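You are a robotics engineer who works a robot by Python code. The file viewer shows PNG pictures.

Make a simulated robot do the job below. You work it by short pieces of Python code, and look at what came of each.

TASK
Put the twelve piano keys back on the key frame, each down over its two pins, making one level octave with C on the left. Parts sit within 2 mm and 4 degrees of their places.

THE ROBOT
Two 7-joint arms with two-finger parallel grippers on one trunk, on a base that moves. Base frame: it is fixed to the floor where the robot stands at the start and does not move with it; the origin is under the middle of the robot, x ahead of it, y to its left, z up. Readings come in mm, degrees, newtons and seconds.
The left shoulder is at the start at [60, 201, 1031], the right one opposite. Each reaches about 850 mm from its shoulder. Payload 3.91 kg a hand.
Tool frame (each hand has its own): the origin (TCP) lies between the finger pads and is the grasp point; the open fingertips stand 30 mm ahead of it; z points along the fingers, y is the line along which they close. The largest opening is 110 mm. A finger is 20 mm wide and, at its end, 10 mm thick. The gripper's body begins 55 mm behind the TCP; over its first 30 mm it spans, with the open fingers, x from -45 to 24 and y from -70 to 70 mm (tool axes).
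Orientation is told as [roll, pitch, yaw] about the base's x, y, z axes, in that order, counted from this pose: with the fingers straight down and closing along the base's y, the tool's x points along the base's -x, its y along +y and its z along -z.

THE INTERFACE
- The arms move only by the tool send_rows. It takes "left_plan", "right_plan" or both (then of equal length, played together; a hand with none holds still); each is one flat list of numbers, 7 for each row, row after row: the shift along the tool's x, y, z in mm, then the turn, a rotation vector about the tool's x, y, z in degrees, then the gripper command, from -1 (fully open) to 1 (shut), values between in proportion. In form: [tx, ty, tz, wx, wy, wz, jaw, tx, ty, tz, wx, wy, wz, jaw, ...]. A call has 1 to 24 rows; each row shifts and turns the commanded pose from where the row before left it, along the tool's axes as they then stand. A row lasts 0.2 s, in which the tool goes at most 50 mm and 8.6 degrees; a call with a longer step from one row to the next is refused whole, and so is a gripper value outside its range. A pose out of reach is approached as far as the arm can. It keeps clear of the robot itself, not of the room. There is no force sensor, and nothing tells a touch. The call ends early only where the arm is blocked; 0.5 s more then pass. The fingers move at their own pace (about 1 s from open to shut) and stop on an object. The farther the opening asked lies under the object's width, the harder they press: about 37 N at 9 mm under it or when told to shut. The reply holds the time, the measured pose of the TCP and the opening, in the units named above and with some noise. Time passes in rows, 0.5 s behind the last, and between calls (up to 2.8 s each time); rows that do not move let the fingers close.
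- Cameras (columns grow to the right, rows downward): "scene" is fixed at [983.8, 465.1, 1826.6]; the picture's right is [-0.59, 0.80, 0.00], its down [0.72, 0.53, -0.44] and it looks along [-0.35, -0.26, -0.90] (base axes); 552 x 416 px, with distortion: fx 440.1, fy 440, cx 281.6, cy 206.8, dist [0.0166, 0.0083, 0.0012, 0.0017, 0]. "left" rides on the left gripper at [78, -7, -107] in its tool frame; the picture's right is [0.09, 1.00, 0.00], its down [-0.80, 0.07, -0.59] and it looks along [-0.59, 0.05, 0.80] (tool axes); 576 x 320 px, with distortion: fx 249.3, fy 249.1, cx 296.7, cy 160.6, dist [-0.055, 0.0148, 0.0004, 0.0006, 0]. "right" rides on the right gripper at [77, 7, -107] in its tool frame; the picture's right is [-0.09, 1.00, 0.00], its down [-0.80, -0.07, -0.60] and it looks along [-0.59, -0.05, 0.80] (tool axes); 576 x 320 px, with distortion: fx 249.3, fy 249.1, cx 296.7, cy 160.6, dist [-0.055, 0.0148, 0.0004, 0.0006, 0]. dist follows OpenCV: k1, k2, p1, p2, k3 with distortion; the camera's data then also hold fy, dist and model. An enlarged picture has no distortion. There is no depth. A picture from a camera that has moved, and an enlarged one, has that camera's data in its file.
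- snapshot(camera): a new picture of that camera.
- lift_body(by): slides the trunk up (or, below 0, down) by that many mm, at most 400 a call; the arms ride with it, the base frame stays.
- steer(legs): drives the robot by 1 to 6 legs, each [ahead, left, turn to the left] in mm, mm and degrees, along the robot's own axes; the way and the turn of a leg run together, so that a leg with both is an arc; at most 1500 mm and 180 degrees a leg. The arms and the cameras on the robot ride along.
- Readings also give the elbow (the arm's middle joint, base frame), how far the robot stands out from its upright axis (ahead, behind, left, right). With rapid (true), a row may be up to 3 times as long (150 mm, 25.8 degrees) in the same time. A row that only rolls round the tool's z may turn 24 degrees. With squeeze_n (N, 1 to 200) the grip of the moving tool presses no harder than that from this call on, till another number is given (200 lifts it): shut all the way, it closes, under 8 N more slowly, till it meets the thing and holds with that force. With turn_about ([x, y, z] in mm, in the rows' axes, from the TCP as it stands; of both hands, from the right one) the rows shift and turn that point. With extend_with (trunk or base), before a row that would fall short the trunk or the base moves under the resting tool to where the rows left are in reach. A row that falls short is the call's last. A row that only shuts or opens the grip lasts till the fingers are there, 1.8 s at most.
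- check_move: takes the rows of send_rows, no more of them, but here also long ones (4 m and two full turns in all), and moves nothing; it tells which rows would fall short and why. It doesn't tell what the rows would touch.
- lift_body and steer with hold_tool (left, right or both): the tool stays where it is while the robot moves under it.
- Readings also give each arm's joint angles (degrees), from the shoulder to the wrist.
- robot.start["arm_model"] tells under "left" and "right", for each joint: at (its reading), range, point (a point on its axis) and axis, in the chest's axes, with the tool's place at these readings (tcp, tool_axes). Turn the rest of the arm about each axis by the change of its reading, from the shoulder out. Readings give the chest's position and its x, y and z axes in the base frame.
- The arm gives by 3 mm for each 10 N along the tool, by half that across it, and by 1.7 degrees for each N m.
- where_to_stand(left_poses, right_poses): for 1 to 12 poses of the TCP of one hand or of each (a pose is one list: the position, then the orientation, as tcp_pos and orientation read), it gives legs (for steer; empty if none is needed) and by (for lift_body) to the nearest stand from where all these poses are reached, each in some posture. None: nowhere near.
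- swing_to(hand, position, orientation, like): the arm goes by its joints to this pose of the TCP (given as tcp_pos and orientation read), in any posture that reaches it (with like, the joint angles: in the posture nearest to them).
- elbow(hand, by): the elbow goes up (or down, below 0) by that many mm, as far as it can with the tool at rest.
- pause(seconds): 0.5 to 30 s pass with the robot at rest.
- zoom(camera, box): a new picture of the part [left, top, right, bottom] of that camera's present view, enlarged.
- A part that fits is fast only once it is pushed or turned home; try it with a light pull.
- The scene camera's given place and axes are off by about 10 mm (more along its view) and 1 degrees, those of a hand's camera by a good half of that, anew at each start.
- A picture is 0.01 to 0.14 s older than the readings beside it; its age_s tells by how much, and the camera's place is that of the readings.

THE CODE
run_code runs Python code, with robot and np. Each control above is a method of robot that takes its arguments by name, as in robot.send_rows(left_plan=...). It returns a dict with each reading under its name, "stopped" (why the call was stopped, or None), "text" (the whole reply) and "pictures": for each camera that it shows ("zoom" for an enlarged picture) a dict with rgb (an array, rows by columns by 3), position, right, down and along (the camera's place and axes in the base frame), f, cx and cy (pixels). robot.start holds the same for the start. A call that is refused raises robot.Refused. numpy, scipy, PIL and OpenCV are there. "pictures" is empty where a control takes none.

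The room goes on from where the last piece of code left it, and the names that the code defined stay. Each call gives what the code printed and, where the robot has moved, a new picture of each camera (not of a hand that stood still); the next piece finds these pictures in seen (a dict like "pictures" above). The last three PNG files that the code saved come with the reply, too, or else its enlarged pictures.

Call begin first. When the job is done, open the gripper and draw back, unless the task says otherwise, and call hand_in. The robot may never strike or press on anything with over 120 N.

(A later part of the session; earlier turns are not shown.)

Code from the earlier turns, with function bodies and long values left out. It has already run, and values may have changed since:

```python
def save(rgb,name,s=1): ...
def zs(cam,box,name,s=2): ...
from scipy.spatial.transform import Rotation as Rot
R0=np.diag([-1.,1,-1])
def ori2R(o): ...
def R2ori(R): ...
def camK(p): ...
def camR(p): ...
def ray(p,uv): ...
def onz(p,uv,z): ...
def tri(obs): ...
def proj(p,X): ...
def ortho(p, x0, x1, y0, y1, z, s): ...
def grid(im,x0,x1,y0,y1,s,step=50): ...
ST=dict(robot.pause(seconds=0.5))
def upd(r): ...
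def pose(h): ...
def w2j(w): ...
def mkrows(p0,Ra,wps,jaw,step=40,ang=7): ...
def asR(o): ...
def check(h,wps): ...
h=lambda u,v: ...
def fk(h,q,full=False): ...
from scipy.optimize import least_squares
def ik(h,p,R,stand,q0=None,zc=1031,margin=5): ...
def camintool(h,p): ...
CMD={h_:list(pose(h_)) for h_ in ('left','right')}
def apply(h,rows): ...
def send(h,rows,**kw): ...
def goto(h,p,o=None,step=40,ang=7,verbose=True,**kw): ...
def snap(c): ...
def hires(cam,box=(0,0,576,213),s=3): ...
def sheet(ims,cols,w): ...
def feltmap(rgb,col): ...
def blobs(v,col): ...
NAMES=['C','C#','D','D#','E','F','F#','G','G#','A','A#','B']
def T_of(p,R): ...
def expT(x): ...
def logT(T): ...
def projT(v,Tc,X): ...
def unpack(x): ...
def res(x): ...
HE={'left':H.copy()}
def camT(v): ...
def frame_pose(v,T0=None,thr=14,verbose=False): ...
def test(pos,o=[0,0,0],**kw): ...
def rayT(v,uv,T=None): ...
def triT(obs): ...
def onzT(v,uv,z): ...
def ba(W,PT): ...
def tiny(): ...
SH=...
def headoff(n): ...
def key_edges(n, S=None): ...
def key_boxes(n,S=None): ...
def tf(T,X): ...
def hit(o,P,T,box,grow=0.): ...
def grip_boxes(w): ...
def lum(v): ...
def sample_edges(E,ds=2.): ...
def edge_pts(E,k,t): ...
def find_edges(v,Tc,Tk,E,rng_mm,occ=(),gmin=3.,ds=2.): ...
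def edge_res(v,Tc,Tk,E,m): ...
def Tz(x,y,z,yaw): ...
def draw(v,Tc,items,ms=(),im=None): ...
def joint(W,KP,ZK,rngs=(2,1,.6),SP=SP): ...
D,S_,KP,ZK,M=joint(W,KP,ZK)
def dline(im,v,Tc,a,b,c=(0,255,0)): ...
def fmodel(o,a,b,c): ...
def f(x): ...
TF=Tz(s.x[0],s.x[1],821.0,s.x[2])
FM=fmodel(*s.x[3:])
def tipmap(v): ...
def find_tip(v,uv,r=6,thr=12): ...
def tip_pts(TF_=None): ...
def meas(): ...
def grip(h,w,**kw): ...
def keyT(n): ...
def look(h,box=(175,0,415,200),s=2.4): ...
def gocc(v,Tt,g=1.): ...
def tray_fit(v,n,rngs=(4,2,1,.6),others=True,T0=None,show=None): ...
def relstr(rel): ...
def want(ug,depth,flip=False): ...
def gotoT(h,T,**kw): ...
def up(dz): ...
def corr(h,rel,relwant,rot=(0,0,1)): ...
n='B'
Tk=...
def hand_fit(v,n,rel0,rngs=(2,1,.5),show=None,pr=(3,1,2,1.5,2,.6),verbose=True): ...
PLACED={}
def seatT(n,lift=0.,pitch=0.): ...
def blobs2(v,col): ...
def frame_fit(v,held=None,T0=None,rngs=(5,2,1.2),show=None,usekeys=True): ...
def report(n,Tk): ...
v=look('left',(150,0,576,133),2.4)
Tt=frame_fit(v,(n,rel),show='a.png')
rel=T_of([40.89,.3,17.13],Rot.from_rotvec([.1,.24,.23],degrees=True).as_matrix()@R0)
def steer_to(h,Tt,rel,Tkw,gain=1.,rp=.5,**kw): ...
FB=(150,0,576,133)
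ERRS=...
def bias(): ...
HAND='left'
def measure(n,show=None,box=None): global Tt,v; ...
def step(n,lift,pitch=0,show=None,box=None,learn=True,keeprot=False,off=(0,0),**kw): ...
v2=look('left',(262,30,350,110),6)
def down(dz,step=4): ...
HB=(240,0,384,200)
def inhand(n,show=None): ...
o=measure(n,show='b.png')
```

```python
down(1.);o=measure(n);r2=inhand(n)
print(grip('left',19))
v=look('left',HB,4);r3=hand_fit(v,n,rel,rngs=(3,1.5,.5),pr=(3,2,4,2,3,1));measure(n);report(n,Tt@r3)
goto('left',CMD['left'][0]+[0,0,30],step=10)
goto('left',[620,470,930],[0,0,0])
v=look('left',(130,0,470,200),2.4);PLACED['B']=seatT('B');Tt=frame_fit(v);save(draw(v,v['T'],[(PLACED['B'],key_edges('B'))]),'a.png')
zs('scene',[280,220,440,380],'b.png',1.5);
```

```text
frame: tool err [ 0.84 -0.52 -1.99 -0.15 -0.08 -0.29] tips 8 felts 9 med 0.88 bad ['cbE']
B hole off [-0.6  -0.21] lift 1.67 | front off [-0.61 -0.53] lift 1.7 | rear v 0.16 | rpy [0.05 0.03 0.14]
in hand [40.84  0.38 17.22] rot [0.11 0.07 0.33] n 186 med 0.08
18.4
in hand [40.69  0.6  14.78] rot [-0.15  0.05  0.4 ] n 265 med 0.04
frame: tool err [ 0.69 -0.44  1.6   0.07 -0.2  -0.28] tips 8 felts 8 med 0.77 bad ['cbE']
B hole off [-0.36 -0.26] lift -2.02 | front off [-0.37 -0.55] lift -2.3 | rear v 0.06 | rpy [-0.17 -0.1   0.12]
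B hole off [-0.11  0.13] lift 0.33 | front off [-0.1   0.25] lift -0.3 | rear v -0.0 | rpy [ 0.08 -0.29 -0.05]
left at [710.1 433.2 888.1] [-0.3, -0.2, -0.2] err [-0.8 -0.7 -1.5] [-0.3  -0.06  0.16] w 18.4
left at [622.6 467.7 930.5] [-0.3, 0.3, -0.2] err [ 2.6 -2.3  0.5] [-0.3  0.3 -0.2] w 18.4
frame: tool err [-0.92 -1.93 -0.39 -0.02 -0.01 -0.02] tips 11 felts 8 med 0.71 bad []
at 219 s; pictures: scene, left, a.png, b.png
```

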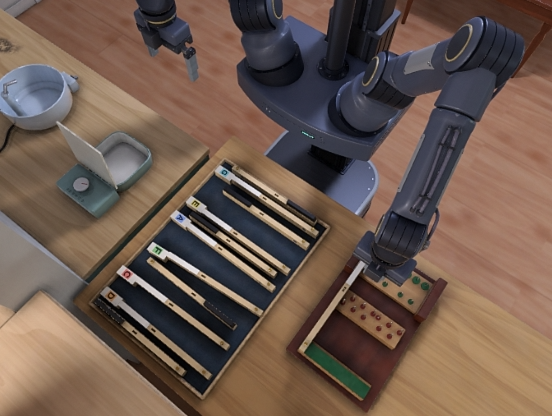

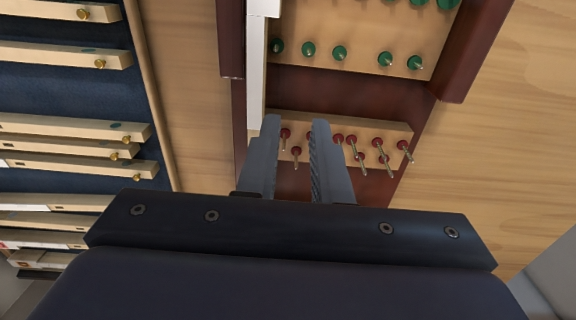

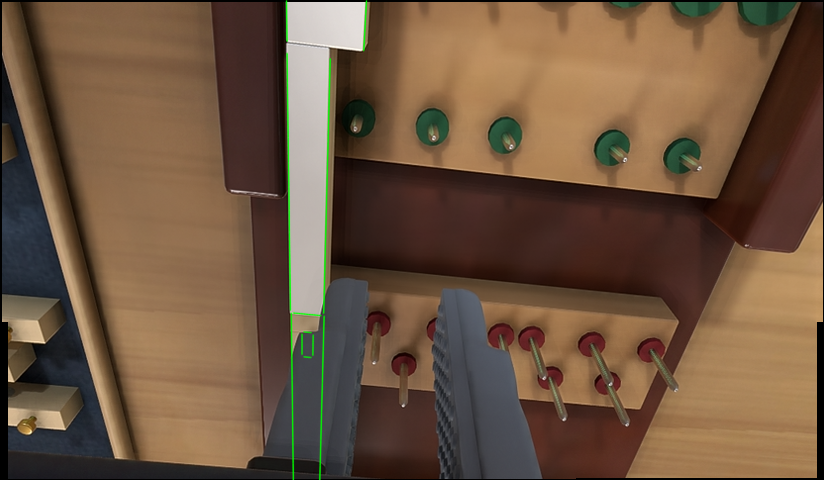

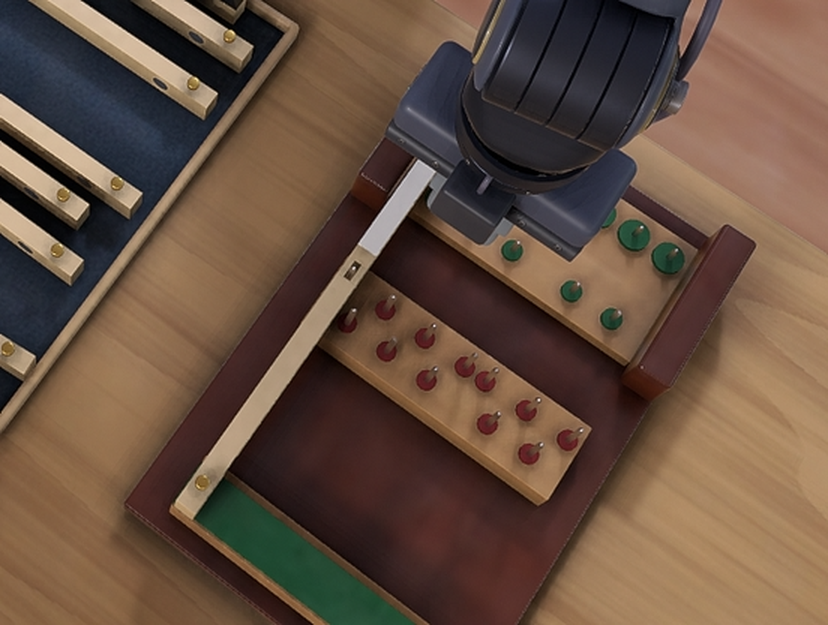

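```python
def placed_fit(vs,n,T0=None,rngs=(3,1.5,.6),show=None):
    T0=PLACED[n] if T0 is None else T0;E=key_edges(n);x=np.zeros(6)
    for rg in rngs:
        Tk=T0@expT(x)
        M=[find_edges(v,v['T'],Tk,E,rg,(gocc(v,v['T']@np.linalg.inv(HE[v['cam']])) if v['cam']!='scene' else [])+[(T,b,-.3) for k,T in {**PLACED,n:Tk}.items() for b in key_boxes(k)]) for v in vs]
        s=least_squares(lambda x:np.r_[np.concatenate([edge_res(v,v['T'],T0@expT(x),E,m) for v,m in zip(vs,M)])/max(.5,rg),x/[2,2,3,1,1,1]],x,loss='cauchy');x=s.x
    Tk=T0@expT(x);print('   n',[len(m['k']) for m in M],'med',np.median(abs(s.fun[:-6])).round(2),end=' ');report(n,Tk);return Tk
print(grip('left',60))
vs=[]
for pos,o in [([600,450,915],[0,0,0]),([700,440,920],[0,0,0]),([690,500,930],[0,0,-70])]:
    goto('left',pos,o,verbose=False);v=look('left',(100,0,520,200),2.4);frame_fit(v);vs.append(v);placed_fit([v],'B')
PLACED['B']=placed_fit(vs,'B')
save(draw(v,v['T'],[(PLACED['B'],key_edges('B'))]),'a.png')
```

```text
59.3
frame: tool err [-0.4  -1.03  1.12 -0.09 -0.28  0.03] tips 15 felts 13 med 1.4 bad ['tfC', 'tfD']
   n [180] med 0.11 B hole off [ 0.32 -0.08] lift 0.92 | front off [ 0.33 -0.08] lift -0.2 | rear v -0.09 | rpy [-0.2  -0.49 -0.  ]
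frame: tool err [-0.27 -0.65  1.55 -0.28 -0.37 -0.01] tips 12 felts 10 med 0.57 bad []
   n [188] med 0.06 B hole off [0.03 0.13] lift -0.15 | front off [0.04 0.09] lift -1.2 | rear v 0.17 | rpy [ 0.11 -0.44  0.02]
frame: tool err [ 1.06 -0.61  0.74  0.02 -0.23 -0.18] tips 15 felts 13 med 0.69 bad ['tfG', 'tfA']
   n [192] med 0.13 B hole off [-0.59 -1.63] lift 0.23 | front off [-0.52 -0.2 ] lift 1.3 | rear v -3.24 | rpy [-1.2   0.49 -0.61]
   n [179, 186, 192] med 0.27 B hole off [-0.48 -0.22] lift 1.94 | front off [-0.47 -0.28] lift 0.9 | rear v -0.15 | rpy [-0.77 -0.41  0.03]
at 226 s; pictures: scene, left, a.png
```

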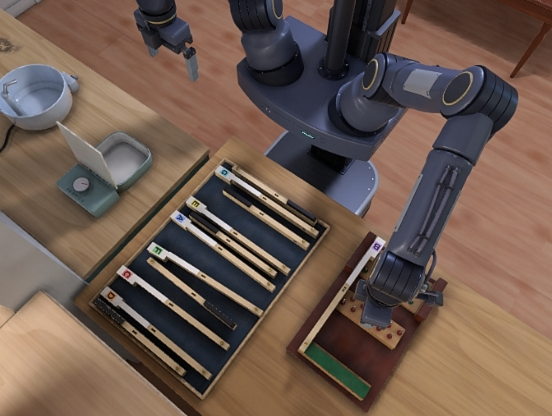

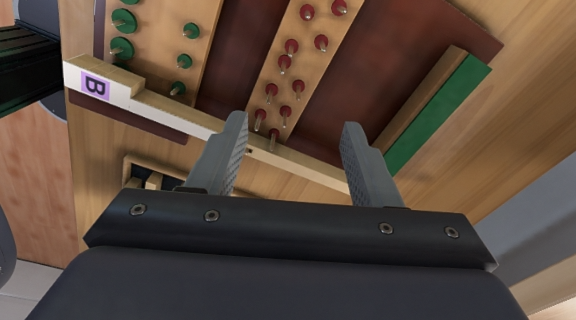

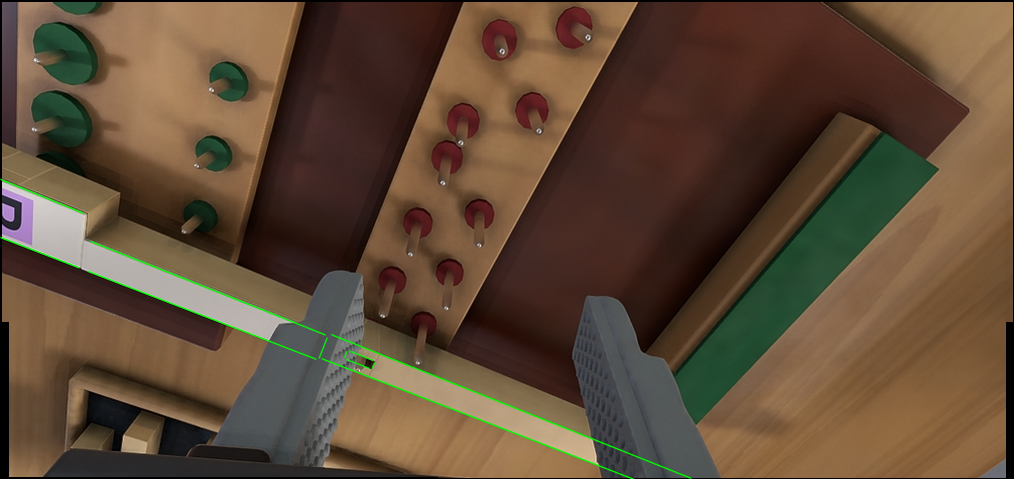

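```python
print(grip('left',110))
Rs=Rot.from_euler('x',-48,degrees=True).as_matrix()@ori2R([0,0,-90])
print(check('left',[([660,540,930],Rs),([660,540,895],Rs)]))
goto('left',[660,540,930],Rs);goto('left',[660,540,895],Rs)
v=look('left',(130,20,470,150),4);frame_fit(v);save(v['rgb'],'a.png')
T_=PLACED['B']
im=v['rgb'].copy()
for H_,c in ((0,(0,255,0)),(-20,(0,255,255)),(-22,(255,255,0)),(-24,(255,0,255))):
    for u0 in (-100,-50,20,100,150): dline(im,v,v['T'],tf(T_,[u0,6.38,H_]),tf(T_,[u0+10,6.38,H_]),c)
save(im,'a.png')
```

```text
110.2
every row is in reach
left at [660.3 539.1 929.1] [-0.3, -48.4, -90.1] err [ 0.3 -0.9 -0.9] [-0.4   0.2  -0.32] w 110.2
left at [659.2 541.3 893.5] [-0.5, -48.4, -89.8] err [-0.8  1.3 -1.5] [-0.4   0.33 -0.17] w 110.2
frame: tool err [ 3.31 -1.37 -2.3   0.17 -0.57 -0.5 ] tips 14 felts 0 med 0.75 bad []
at 231 s; pictures: scene, left, a.png
```

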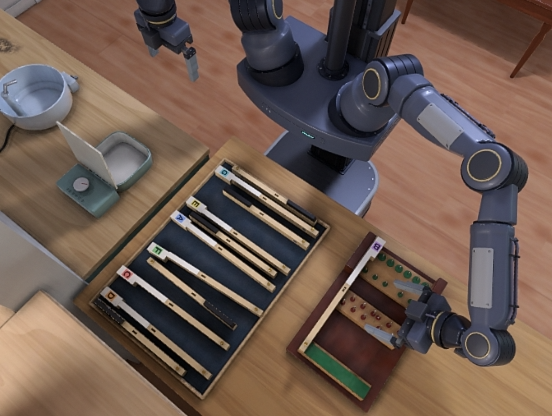

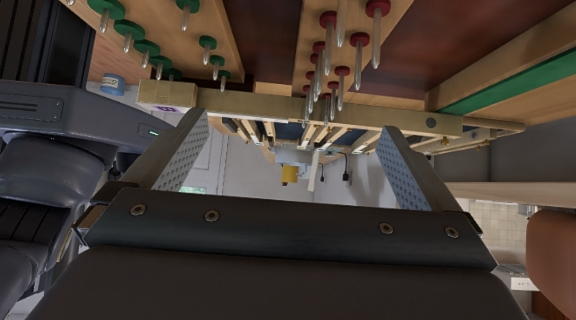

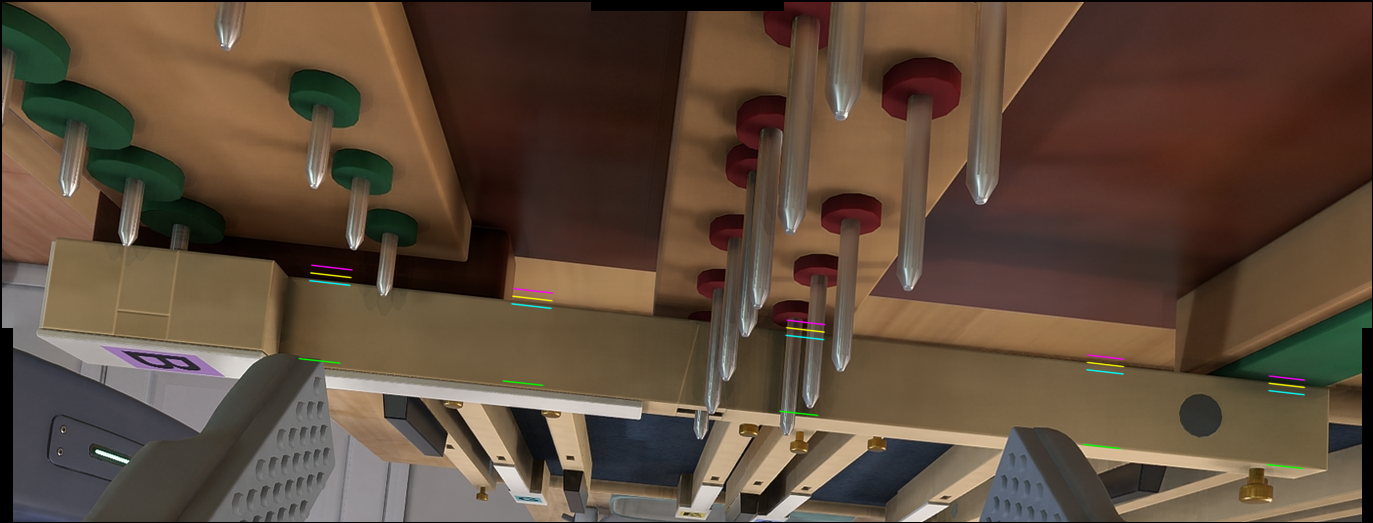

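```python
SH['H']=22.;ZS=1.4;PLACED['B']=seatT('B');KP.pop('B',None)
goto('left',[660,520,950],Rs,verbose=False);goto('left',[680,430,960],[0,0,0],verbose=False)
def approach(n,ug,depth,w,flip=False,tol=.7,show='a.png',hover=8):
    global Tt,Tk,rel,v
    Wn=want(ug,depth,flip);Tg=keyT(n)@np.linalg.inv(Wn)
    print('open',grip(HAND,w))
    z=max(CMD[HAND][0][2],930);goto(HAND,[*CMD[HAND][0][:2],z],verbose=False)
    goto(HAND,[*Tg[:2,3],z],Tg[:3,:3],verbose=False,step=35);gotoT(HAND,up(depth+hover+18)@Tg,verbose=False,step=25)
    es=[];Wh=want(ug,-hover,flip)
    for i in range(7):
        v=look(HAND);Tt,Tk,rel=tray_fit(v,n,show=show)
        es.append(logT(np.linalg.inv(T_of(*CMD[HAND]))@Tt));e=np.array(es);wt=.75**np.arange(len(e))[::-1];b=wt@e/wt.sum()
        if i>0 and abs(rel[1,3])<tol and abs(rel[2,3]-Wh[2,3])<2.5: break
        gotoT(HAND,Tk@np.linalg.inv(Wh)@np.linalg.inv(expT(b*[1,1,1,0,0,1])),verbose=False,step=10)
    return b
def take(n,ug,depth,flip=False,sq=30,show='a.png'):
    global Tt,Tk,rel,v
    Wn=want(ug,depth,flip)
    down(rel[2,3]-Wn[2,3],step=7)
    for i in range(3):
        v=look(HAND);Tt,Tk,rel=tray_fit(v,n);dz=rel[2,3]-Wn[2,3]
        if abs(dz)>5: print('not down');return False
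        if abs(dz)<1 and abs(rel[1,3])<1.2: break
        gotoT(HAND,T_of(*CMD[HAND])@T_of([0,.7*rel[1,3],.8*dz],np.eye(3)),verbose=False)
    print('grip',grip(HAND,0,squeeze_n=sq))
    rel=T_of([rel[0,3]+.5,.3,rel[2,3]-.5],Rot.from_rotvec([.1,.2,.25],degrees=True).as_matrix()@Wn[:3,:3])
    down(-12,step=6);down(-45,step=20)
    v=look(HAND,HB,4);rel=hand_fit(v,n,rel,show=show,pr=(3,1,2,.3,2,.6),rngs=(3,1.5,.5))
    down(-45,step=25);KP.pop(n,None);return True
n='A';approach(n,40,11,18.5)
```

```text
open 18.0
tool err [-1.59 -1.5   2.44 -0.58  0.07  0.08] n 145 med 0.09 key in tool [41.56  0.92 53.62] rot [ 0.58 -0.07 -0.1 ]
tool err [-1.31 -0.66  1.42 -0.1   0.06  0.17] n 135 med 0.06 key in tool [39.66 -1.04 39.07] rot [ 0.1  -0.06 -0.11]
tool err [-0.84 -1.03  1.62 -0.11  0.05  0.23] n 131 med 0.05 key in tool [39.38 -0.12 38.27] rot [ 0.11 -0.05 -0.1 ]
at 247 s; pictures: scene, left, a.png
```

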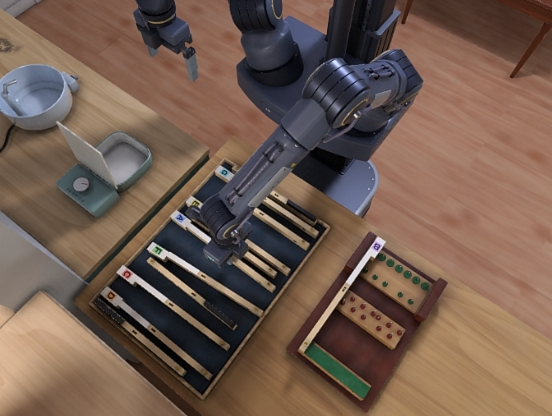

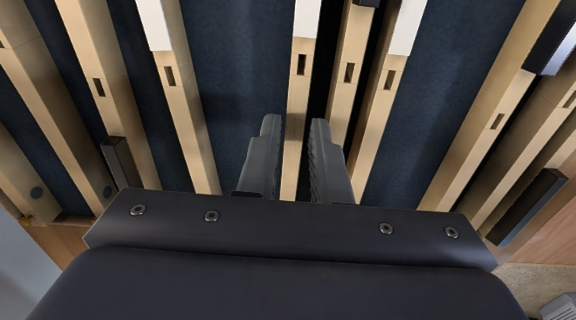

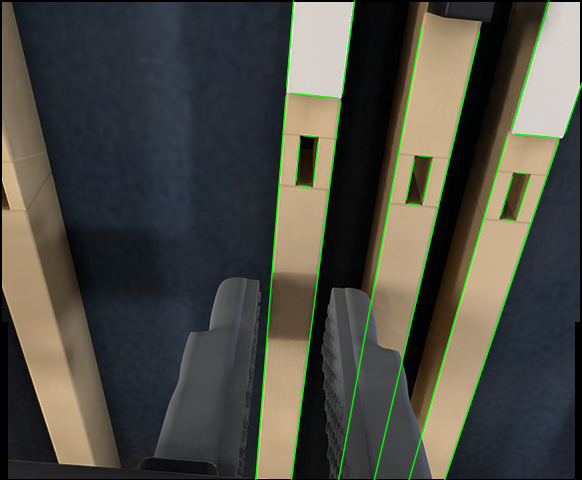

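```python
ok=take(n,40,11)
def fbox(n):
    i=NAMES.index(n)   # C is far left (+y): the other pins then lie to the picture's left
    c=300+(i-5.5)*22
    x0=float(np.clip(c-215,0,576-430));return (x0,0,x0+430,133)
def carry(n,lift=48):
    global FB,ERRS
    FB=fbox(n) ;Tw=seatT(n,lift)@np.linalg.inv(rel);z=max(CMD[HAND][0][2],935)
    goto(HAND,[*CMD[HAND][0][:2],z],verbose=False)
    goto(HAND,[*Tw[:2,3],z],Tw[:3,:3],verbose=False,step=30,ang=6);gotoT(HAND,Tw,verbose=False,step=12)
    o=measure(n);ERRS=[logT(np.linalg.inv(T_of(*CMD[HAND]))@Tt)];return o
BL=.2
def align(n,lift=33,fo=0.,tries=10,tolh=.5,tolf=.35,pitch=0):
    """fo: wanted sideways offset of the front against the hole"""
    global Tt
    Lf=abs(FM['f'+n][0]-FM['b'+n][0]);yw=-np.degrees(fo/Lf);o=report(n,Tt@rel);lastdir=0
    for i in range(tries):
        ey=yw-o[3][2];R=CMD[HAND][1]
        if i==0:
            rv=np.array([-o[3][0],pitch-o[3][1],0])*(abs(np.array([o[3][0],pitch-o[3][1],0]))>.25);R=Rot.from_rotvec(TF[:3,:3]@rv,degrees=True).as_matrix()@R
        if abs(np.radians(ey)*Lf)>tolf*.8:
            d=np.sign(ey);R=Rot.from_euler('z',ey*.9+(d*BL if lastdir==-d else 0),degrees=True).as_matrix()@R;lastdir=d
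        Tkw=seatT(n,lift,pitch)@Tz(0,0,0,yw);Tw=Tkw@np.linalg.inv(rel)
        b=bias();p=Tw[:3,3]-Tw[:3,:3]@b[:3]
        goto(HAND,p,R,verbose=False,step=10);o=measure(n);ERRS.append(logT(np.linalg.inv(T_of(*CMD[HAND]))@Tt))
        if abs(o[0]).max()<tolh and abs(np.radians(yw-o[3][2])*Lf)<tolf: return o
    print('NOT ALIGNED');return o
if ok:
    carry(n);rel=inhand(n,'a.png');o=align(n,33,fo=.3)
    measure(n,show='b.png')
```

```text
tool err [ 0.29 -0.59  1.79 -0.16 -0.02 -0.23] n 98 med 0.07 key in tool [38.28 -0.22 18.79] rot [0.16 0.02 0.37]
grip 11.7
in hand [38.82  0.35 18.69] rot [0.11 0.25 0.32] n 187 med 0.08
frame: tool err [ 2.72 -1.02  0.78  0.14 -0.17 -0.17] tips 11 felts 8 med 0.58 bad []
A hole off [-2.59 -1.25] lift 47.09 | front off [-2.59 -1.65] lift 46.7 | rear v -0.8 | rpy [-0.14 -0.17  0.17]
in hand [38.75  0.35 18.81] rot [0.12 0.17 0.33] n 186 med 0.08
A hole off [-2.48 -1.26] lift 46.97 | front off [-2.48 -1.63] lift 46.4 | rear v -0.84 | rpy [-0.16 -0.26  0.16]
frame: tool err [ 1.89 -1.44  0.29  0.19 -0.39 -0.39] tips 11 felts 8 med 0.51 bad []
A hole off [ 0.98 -0.72] lift 33.36 | front off [ 0.98 -0.99] lift 32.9 | rear v -0.42 | rpy [-0.2  -0.22  0.11]
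frame: tool err [ 1.82 -1.1   1.25  0.13 -0.35 -0.15] tips 11 felts 8 med 0.58 bad ['cbG']
A hole off [0.55 0.22] lift 32.14 | front off [0.56 1.  ] lift 31.7 | rear v -0.67 | rpy [-0.14 -0.18 -0.34]
frame: tool err [ 1.48 -1.21  0.69  0.12 -0.3  -0.26] tips 11 felts 8 med 0.39 bad []
A hole off [ 0.67 -0.3 ] lift 33.05 | front off [ 0.67 -0.67] lift 32.7 | rear v 0.12 | rpy [-0.13 -0.13  0.16]
frame: tool err [ 1.68 -0.49  0.65  0.23 -0.22 -0.22] tips 11 felts 7 med 0.56 bad []
A hole off [0.2 0.7] lift 33.1 | front off [0.21 1.5 ] lift 33.0 | rear v -0.21 | rpy [-0.25 -0.05 -0.35]
frame: tool err [ 1.68 -0.28  0.54  0.25 -0.29  0.16] tips 11 felts 8 med 0.46 bad ['tbB']
A hole off [0.2  0.64] lift 33.12 | front off [0.21 1.4 ] lift 32.8 | rear v -0.21 | rpy [-0.25 -0.12 -0.33]
frame: tool err [ 1.49 -0.32  0.74  0.17 -0.22 -0.14] tips 11 felts 8 med 0.5 bad []
A hole off [0.29 0.11] lift 32.9 | front off [ 0.29 -0.25] lift 32.8 | rear v 0.51 | rpy [-0.18 -0.05  0.15]
frame: tool err [ 1.94  0.47  0.72  0.27 -0.16 -0.08] tips 11 felts 8 med 0.48 bad []
A hole off [-0.26  1.07] lift 32.98 | front off [-0.25  1.9 ] lift 33.0 | rear v 0.13 | rpy [-0.28  0.01 -0.36]
frame: tool err [ 1.82  0.56  1.    0.22 -0.12 -0.2 ] tips 11 felts 8 med 0.61 bad []
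A hole off [-0.11  0.52] lift 32.74 | front off [-0.11  0.14] lift 32.9 | rear v 0.93 | rpy [-0.23  0.05  0.16]
frame: tool err [ 2.15  0.01  1.18  0.25 -0.15 -0.16] tips 11 felts 8 med 0.51 bad []
A hole off [-0.43  0.03] lift 32.62 | front off [-0.42  0.81] lift 32.7 | rear v -0.84 | rpy [-0.26  0.02 -0.33]
frame: tool err [ 2.27 -0.22  1.48 -0.03 -0.45 -0.27] tips 11 felts 8 med 0.53 bad []
A hole off [-0.22 -0.39] lift 32.25 | front off [-0.22 -0.75] lift 31.6 | rear v 0.01 | rpy [ 0.02 -0.28  0.15]
NOT ALIGNED
frame: tool err [ 2.34 -0.18  1.37  0.04 -0.48 -0.27] tips 11 felts 8 med 0.56 bad []
A hole off [-0.27 -0.4 ] lift 32.33 | front off [-0.27 -0.77] lift 31.6 | rear v 0.01 | rpy [-0.05 -0.31  0.16]
at 270 s; pictures: scene, left, a.png, b.png
```

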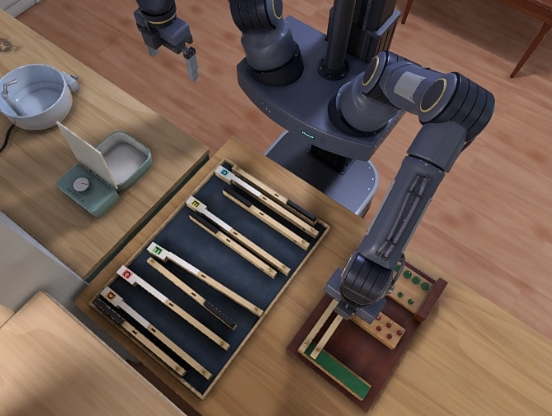

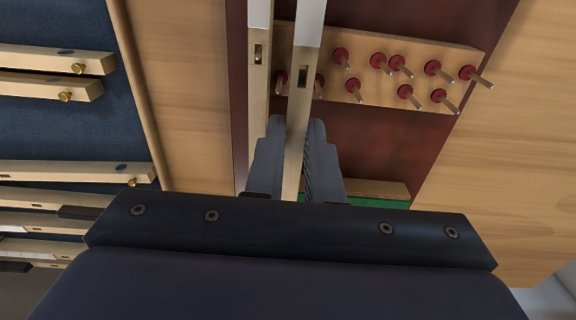

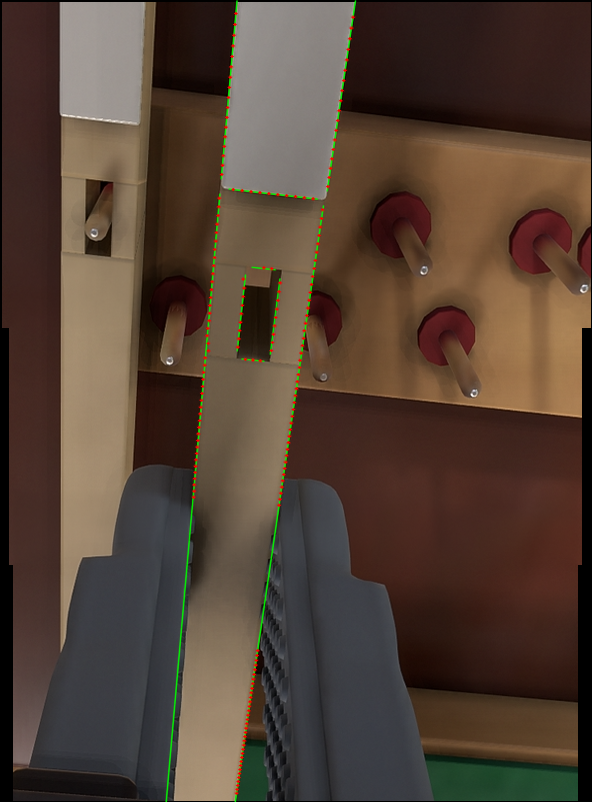

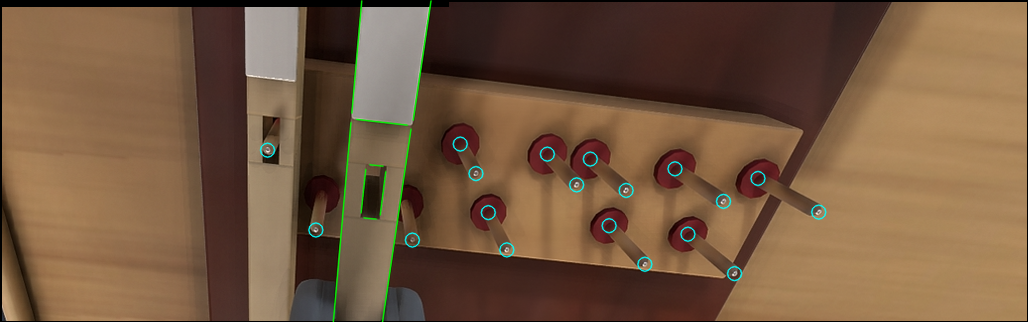

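```python
def align(n,lift=33,off=(0,0),tries=10,tol=(.6,.3),pitch=0,first=True):
    global Tt
    o=report(n,Tt@rel);off=np.array(off,float)
    for i in range(tries):
        R=CMD[HAND][1]
        if i==0 and first:
            rv=np.array([-o[3][0],pitch-o[3][1],0]);rv*=abs(rv)>.4;R=Rot.from_rotvec(TF[:3,:3]@rv,degrees=True).as_matrix()@R
        turn=abs(o[3][2])>.27
        if turn: R=Rot.from_euler('z',-np.sign(o[3][2])*max(.35,abs(o[3][2])*.9),degrees=True).as_matrix()@R
        elif (abs(o[0]-off)<tol).all() and abs(o[1]-lift)<2: return o
        # where the hole is, less where the command would put it, averaged over the last tries
        q=tf(rel,[0,0,-SH['H']]);es=np.array(HERR[-6:]);w=.7**np.arange(len(es))[::-1];b=w@es/w.sum()
        p=tf(TF,[*(np.array(FM['b'+n])+off),ZS+lift])-b-R@q
        goto(HAND,p,R,verbose=False,step=10);o=measure(n);learn()
    print('NOT ALIGNED');return None
def learn():
    q=tf(rel,[0,0,-SH['H']]);HERR.append(tf(Tt,q)-tf(T_of(*CMD[HAND]),q))
HERR=[];learn()
o=align(n,32.5,off=(0,.3))
if o is not None:
    down(o[1]-26,step=10);o=measure(n);learn()
    v2=look('left',(262,30,350,110),6);rel2=hand_fit(v2,n,rel);save(v2['rgb'],'a.png')
```

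```text
A hole off [-0.27 -0.4 ] lift 32.33 | front off [-0.27 -0.77] lift 31.6 | rear v 0.01 | rpy [-0.05 -0.31  0.16]
frame: tool err [ 1.65 -0.48  0.7   0.02 -0.46 -0.26] tips 11 felts 8 med 0.55 bad []
A hole off [0.68 0.02] lift 33.19 | front off [ 0.67 -0.33] lift 32.5 | rear v 0.41 | rpy [-0.03 -0.28  0.15]
frame: tool err [ 1.67 -0.08  0.31 -0.   -0.47 -0.3 ] tips 11 felts 8 med 0.51 bad []
A hole off [0.26 0.57] lift 33.17 | front off [0.26 0.14] lift 32.5 | rear v 1.06 | rpy [-0.01 -0.3   0.19]
frame: tool err [ 2.03 -1.01  0.24  0.04 -0.43 -0.28] tips 11 felts 8 med 0.64 bad []
A hole off [-0.12 -0.38] lift 26.09 | front off [-0.12 -0.76] lift 25.5 | rear v 0.06 | rpy [-0.05 -0.25  0.17]
in hand [38.66  0.39 19.06] rot [0.02 0.08 0.36] n 111 med 0.2
at 273 s; pictures: scene, left, a.png
```

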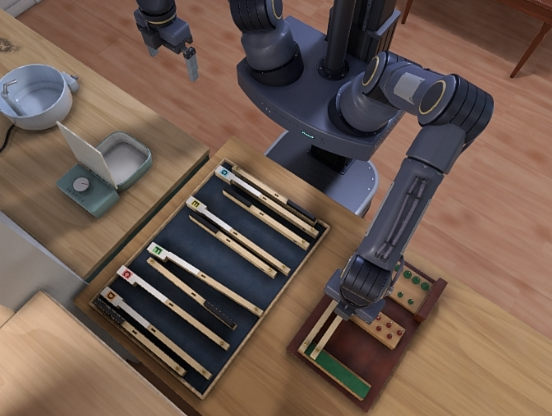

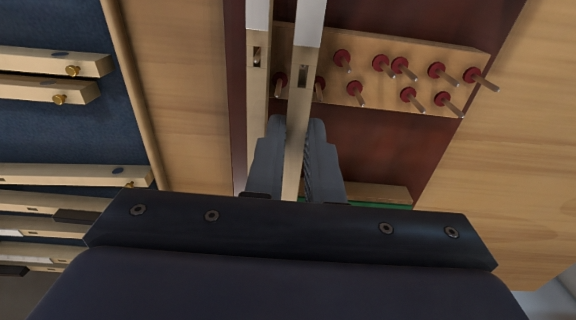

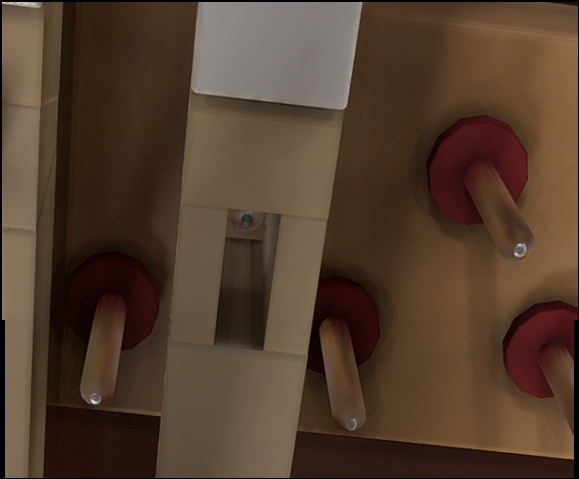

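```python
def neighbours(n):
    i=NAMES.index(n);return [k for k in NAMES[max(0,i-2):i+3] if k in PLACED and k!=n]
def nb_fit(v,k,n):
    E=key_edges(k);T0=seatT(k);x=np.zeros(4);Tt_=v['T']@np.linalg.inv(HE[v['cam']]);mk=lambda x:T0@expT([0,x[0],x[1],0,x[2],x[3]])
    for rg in (2,1,.5):
        m=find_edges(v,v['T'],mk(x),E,rg,gocc(v,Tt_)+[(T,b,-.3) for kk,T in PLACED.items() for b in key_boxes(kk)]+([(Tt_@rel,b,.5) for b in key_boxes(n)] if n else []))
        if len(m['k'])<12: return None
        x=least_squares(lambda x:np.r_[edge_res(v,v['T'],mk(x),E,m)/max(.5,rg),x/[.5,1,1.5,.4]],x,loss='cauchy').x
    return x
def lower(n,lifts=(19,11,4,.3),off=(0,0)):
    o=report(n,Tt@rel)
    for L_ in lifts:
        e=np.clip(np.array(off)-o[0],-1,1)*.5
        goto(HAND,CMD[HAND][0]+[e[0],e[1],L_-o[1]],verbose=False,step=5);o=measure(n)
        print('   nb',{k:(None if (x:=nb_fit(v,k,n)) is None else x.round(2).tolist()) for k in neighbours(n)})
        r2=inhand(n);d=logT(np.linalg.inv(rel)@r2)
        if abs(d[4])>.6 or abs(d[2])>1.2 or o[1]>L_+2.6: print('CAUGHT?',d.round(2));return False
    return True
ok=lower(n,off=(0,.4))
```

```text
A hole off [-0.12 -0.38] lift 26.09 | front off [-0.12 -0.76] lift 25.5 | rear v 0.06 | rpy [-0.05 -0.25  0.17]
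frame: tool err [ 1.57 -0.8   0.61  0.03 -0.54 -0.26] tips 11 felts 8 med 0.59 bad []
A hole off [0.48 0.24] lift 18.56 | front off [ 0.48 -0.12] lift 17.7 | rear v 0.64 | rpy [-0.04 -0.36  0.15]
   nb {'B': [-0.34, -2.44, -1.37, 0.13]}
in hand [38.69  0.38 19.09] rot [0.11 0.25 0.33] n 186 med 0.08
frame: tool err [ 1.35 -0.52  0.91  0.06 -0.35 -0.42] tips 11 felts 8 med 0.65 bad ['tbB']
A hole off [0.32 0.48] lift 10.82 | front off [ 0.32 -0.23] lift 10.4 | rear v 1.27 | rpy [-0.08 -0.18  0.3 ]
   nb {'B': [-0.28, -2.26, -1.25, 0.17]}
in hand [38.68  0.39 19.35] rot [0.11 0.68 0.26] n 185 med 0.08
frame: tool err [ 1.89 -0.67  0.51  0.07 -0.44 -0.22] tips 10 felts 8 med 0.7 bad ['tbG']
A hole off [-0.32  0.41] lift 4.34 | front off [-0.32  0.15] lift 3.7 | rear v 0.69 | rpy [-0.08 -0.27  0.11]
   nb {'B': [-0.26, -1.73, -0.88, -0.0]}
in hand [38.67  0.39 19.26] rot [0.11 0.36 0.28] n 189 med 0.08
frame: tool err [ 2.31 -0.72  0.89  0.04 -0.52 -0.25] tips 10 felts 8 med 0.94 bad ['tbG']
A hole off [-0.52  0.37] lift -0.14 | front off [-0.52  0.05] lift -0.9 | rear v 0.72 | rpy [-0.05 -0.35  0.14]
   nb {'B': [-0.42, -2.35, -1.87, 0.14]}
in hand [38.67  0.38 19.18] rot [0.12 0.17 0.31] n 187 med 0.08
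at 280 s; pictures: scene, left, 787_zoom.png, 788_zoom.png, 789_zoom.png
```

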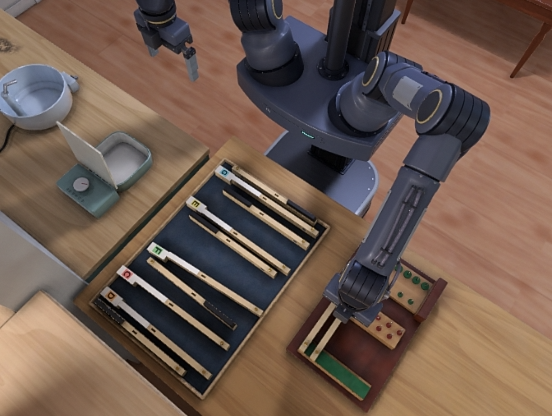

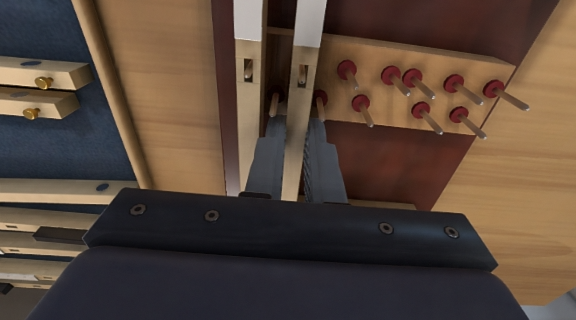

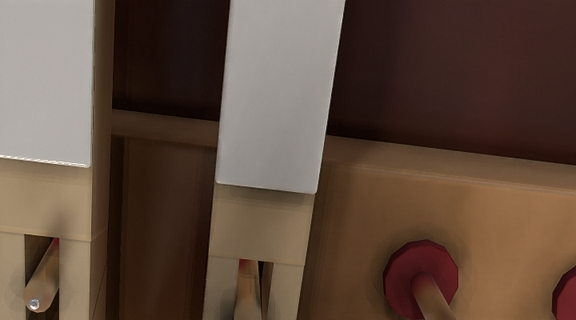

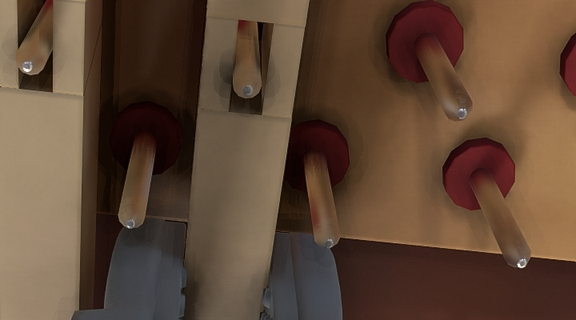

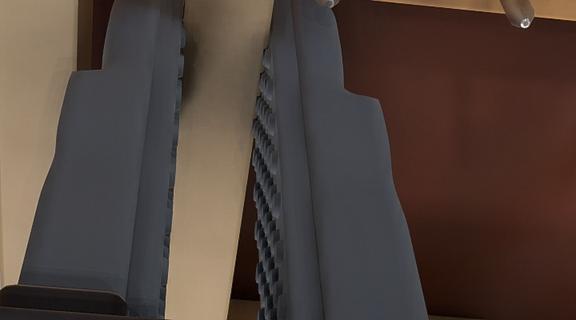

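```python
def release(n,w=17.5,rise=30):
    print('open',grip(HAND,w));PLACED[n]=seatT(n)
    goto(HAND,CMD[HAND][0]+[0,0,rise],step=8,verbose=False);goto(HAND,[*CMD[HAND][0][:2],940],verbose=False)
def overview(name='b.png'): zs('scene',[285,232,450,400],name,1.6)
release(n)
print(ST['left_joint angles'])
n='k1';approach(n,-50,-4.5,22,flip=True,hover=19,tol=1.)
overview();print(ST['left_joint angles'])
```

```text
open 17.5
[21.9, 35.1, 6.4, 73.7, -24.8, 67.1, -8.2]
open 21.8
tool err [-0.05 -0.79 -0.02  0.02  0.01 -0.07] n 23 med 0.13 key in tool [48.34  0.94 67.03] rot [-0.02 -0.01  0.08]
tool err [ 1.   -0.38 -0.45  0.02  0.03 -0.15] n 41 med 0.07 key in tool [48.89 -0.33 49.45] rot [-0.02 -0.03  0.09]
[-18.4, 32.0, -8.9, 122.0, -27.9, 33.3, 125.1]
at 291 s; pictures: scene, left, a.png, b.png
```

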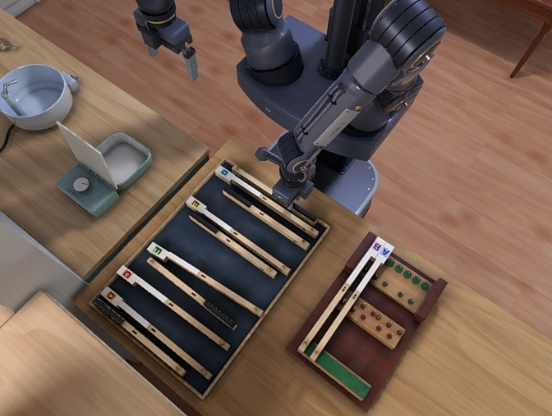

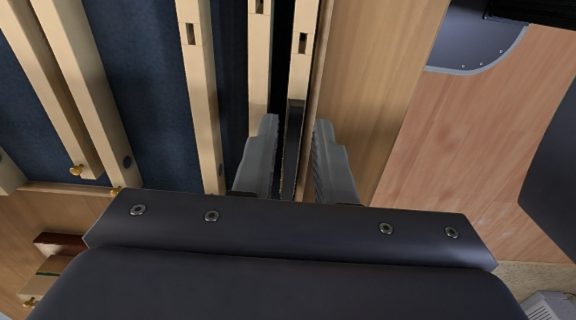

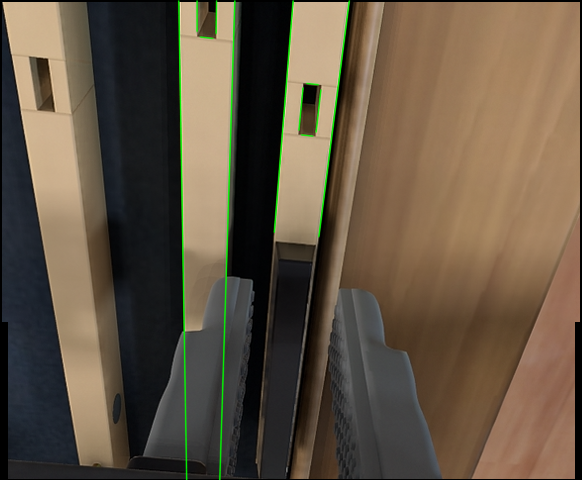

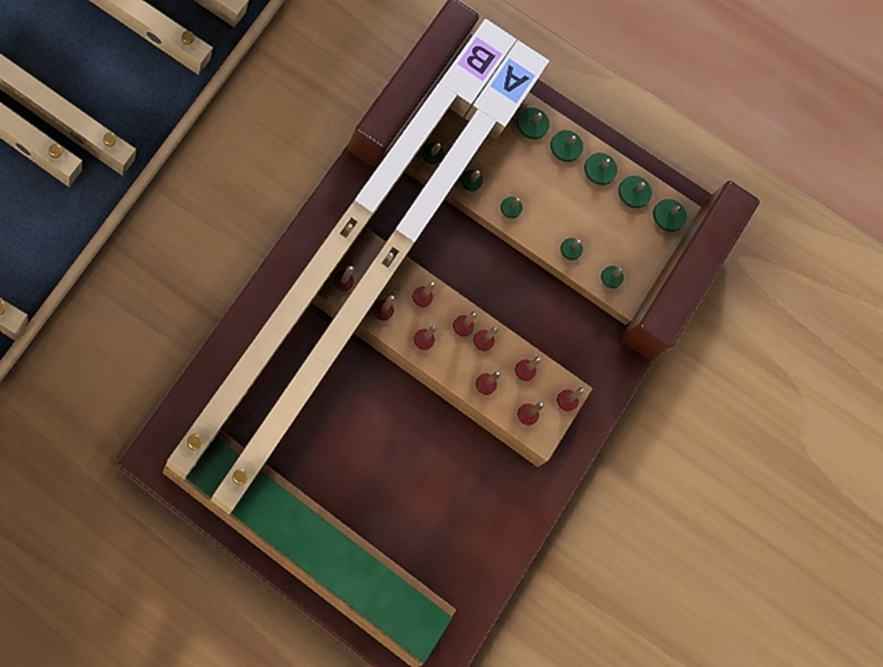

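```python
_ke=key_edges
def key_edges(n,S=None):
    E=_ke(n,S)
    return E
ok=take(n,-50,-4.5,flip=True)
Tw=seatT('A#',60)@np.linalg.inv(rel);print(Tw[:3,3],R2ori(Tw[:3,:3]))
print(check('left',[([640,300,950],[0,0,135]),([*Tw[:2,3],950],Tw[:3,:3]),(Tw[:3,3]-[0,0,60],Tw[:3,:3])]))
zs('scene',[190,110,370,246],'b.png',1.6);
```

```text
tool err [-0.09 -1.35  0.22  0.02  0.   -0.18] n 28 med 0.1 key in tool [50.03  0.68 33.81] rot [-0.02 -0.    0.13]
grip 10.1
in hand [53.5   0.26 12.72] rot [ 0.09 -2.82  0.34] n 107 med 0.04
[636.014 448.023 914.47 ] [  0.103   2.817 179.904]
every row is in reach
at 298 s; pictures: scene, left, a.png, b.png
```

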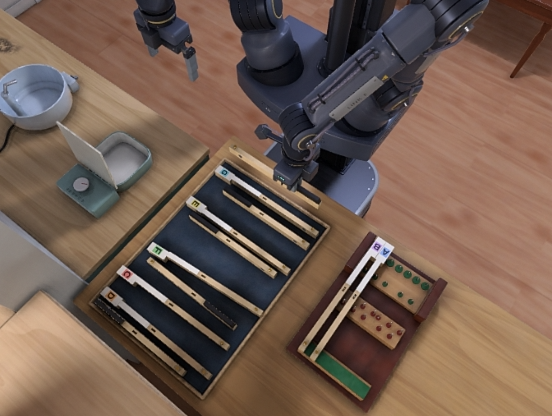

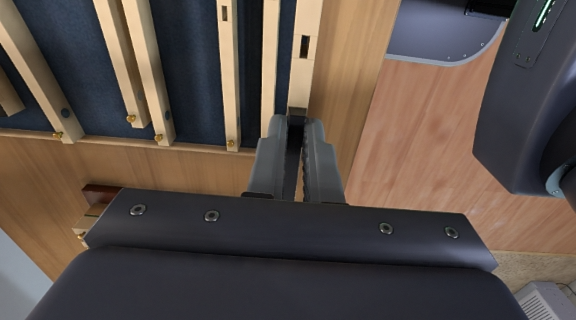

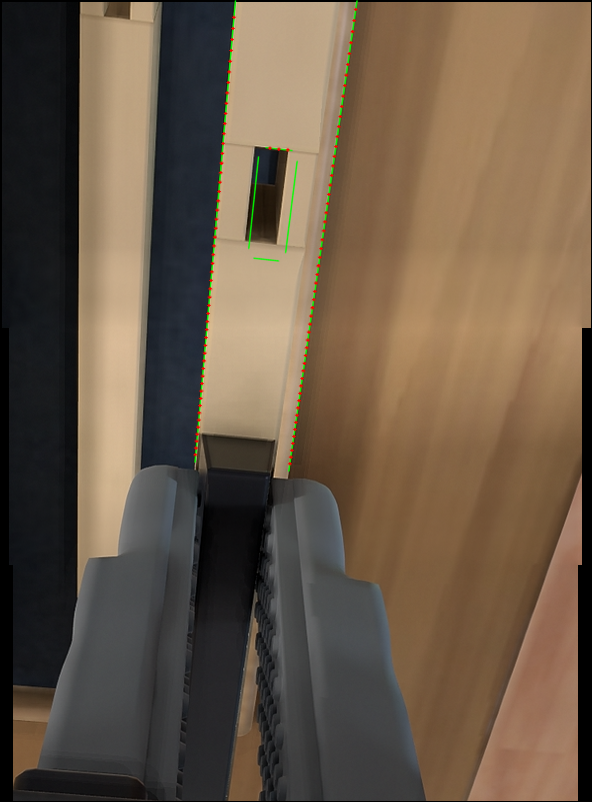

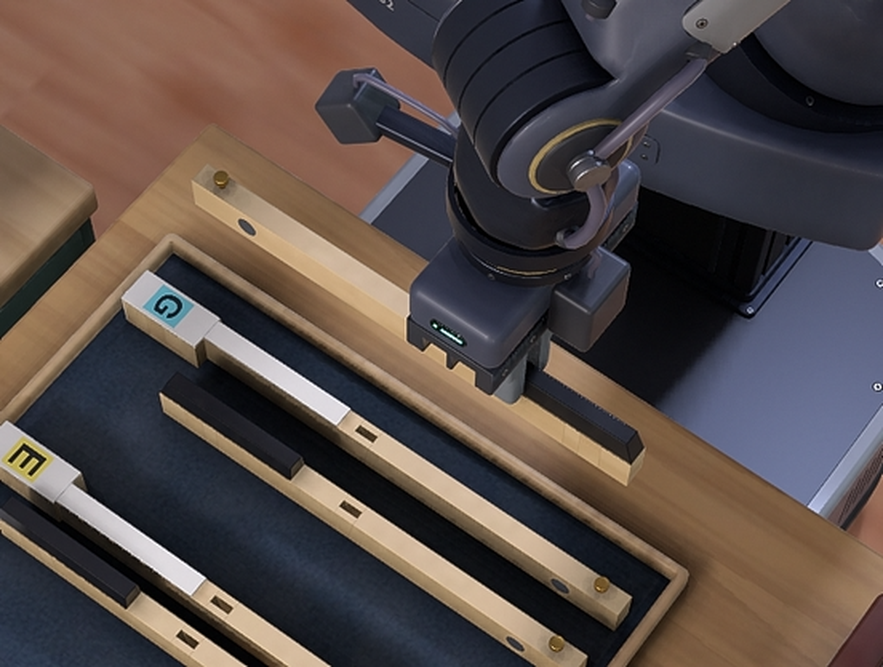

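```python
rel=T_of([50.5,.3,33.5],Rot.from_rotvec([.1,.2,.3],degrees=True).as_matrix()@np.diag([1.,-1,-1]))
goto('left',[668,205,935],step=25)
v=look('left',HB,4);rel=hand_fit(v,n,rel,show='a.png',pr=(3,1,2,.3,2,.6),rngs=(1.5,.8,.5))
upd(robot.pause(seconds=5));v=look('left',HB,4);rel=hand_fit(v,n,rel,pr=(3,1,2,.3,2,.6),rngs=(1.,.5))
```

```text
left at [666.3 203.6 933.9] [0.2, 0.1, 90.2] err [-1.7 -1.4 -1.1] [-0.1   0.2   0.03] w 10.1
in hand [50.23  0.3  33.27] rot [0.11 0.01 0.33] n 133 med 0.1
in hand [50.23  0.32 33.29] rot [ 0.11 -0.18  0.36] n 133 med 0.1
at 305 s; pictures: scene, left, a.png
```

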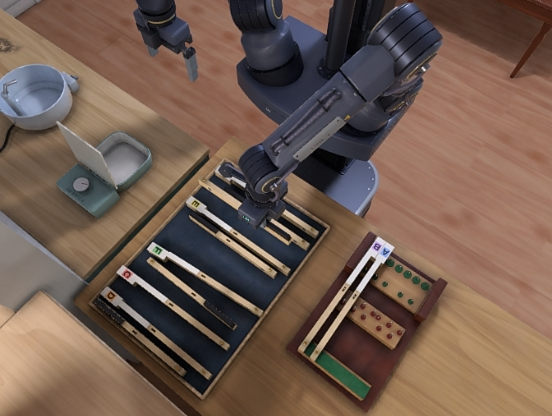

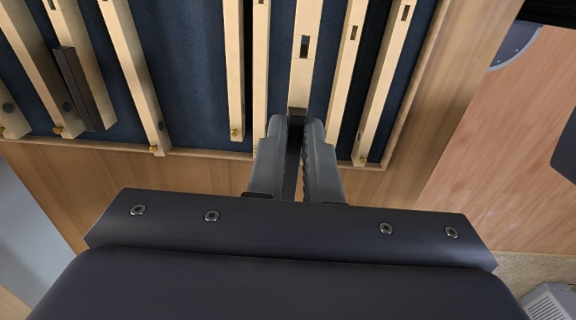

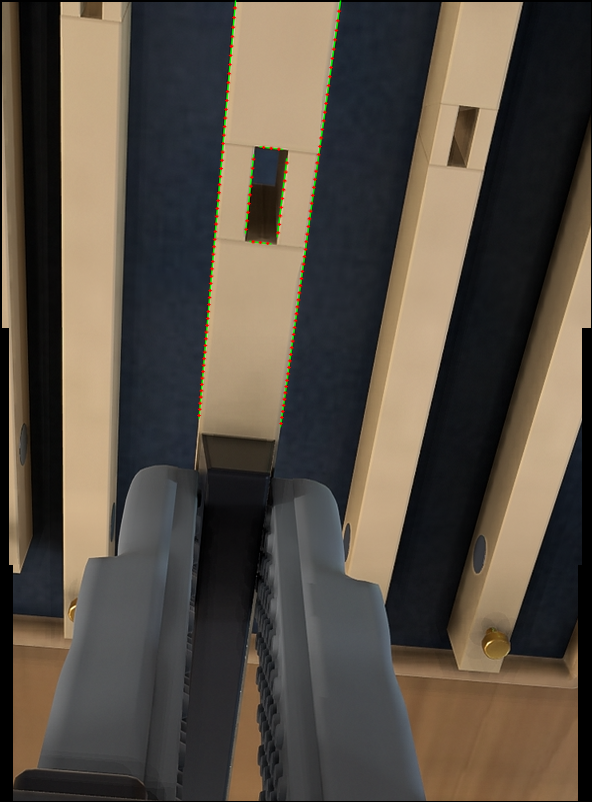

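```python
def fbox(n):
    i=NAMES.index(n);sg=1 if rel[0,0]<0 else -1
    c=300+sg*(i-5.5)*22
    x0=float(np.clip(c-215,0,576-430));return (x0,0,x0+430,133)
def carry(n,lift=46):
    global FB,HERR
    FB=fbox(n) ;Tw=seatT(n,lift)@np.linalg.inv(rel);z=max(CMD[HAND][0][2],Tw[2,3]+30)
    goto(HAND,[*CMD[HAND][0][:2],z],verbose=False)
    goto(HAND,[*Tw[:2,3],z],Tw[:3,:3],verbose=False,step=30,ang=6);gotoT(HAND,Tw,verbose=False,step=12)
    o=measure(n,show='b.png');HERR=[];learn();return o
n='A#';carry(n);print(ST['left_joint angles']);r2=inhand(n,'a.png')
```

```text
frame: tool err [-1.65 -0.2   1.63  0.09 -0.12 -0.02] tips 12 felts 9 med 1.5 bad ['cbF', 'cbG']
A# hole off [-1.76  0.29] lift 44.26 | front off [-1.76  0.26] lift 44.5 | rear v 0.33 | rpy [0.09 0.12 0.02]
[-0.2, 28.0, -28.0, 92.8, -6.8, 53.9, 159.2]
in hand [50.07  0.36 34.07] rot [ 0.12 -0.57  0.42] n 121 med 0.19
at 312 s; pictures: scene, left, b.png, a.png
```

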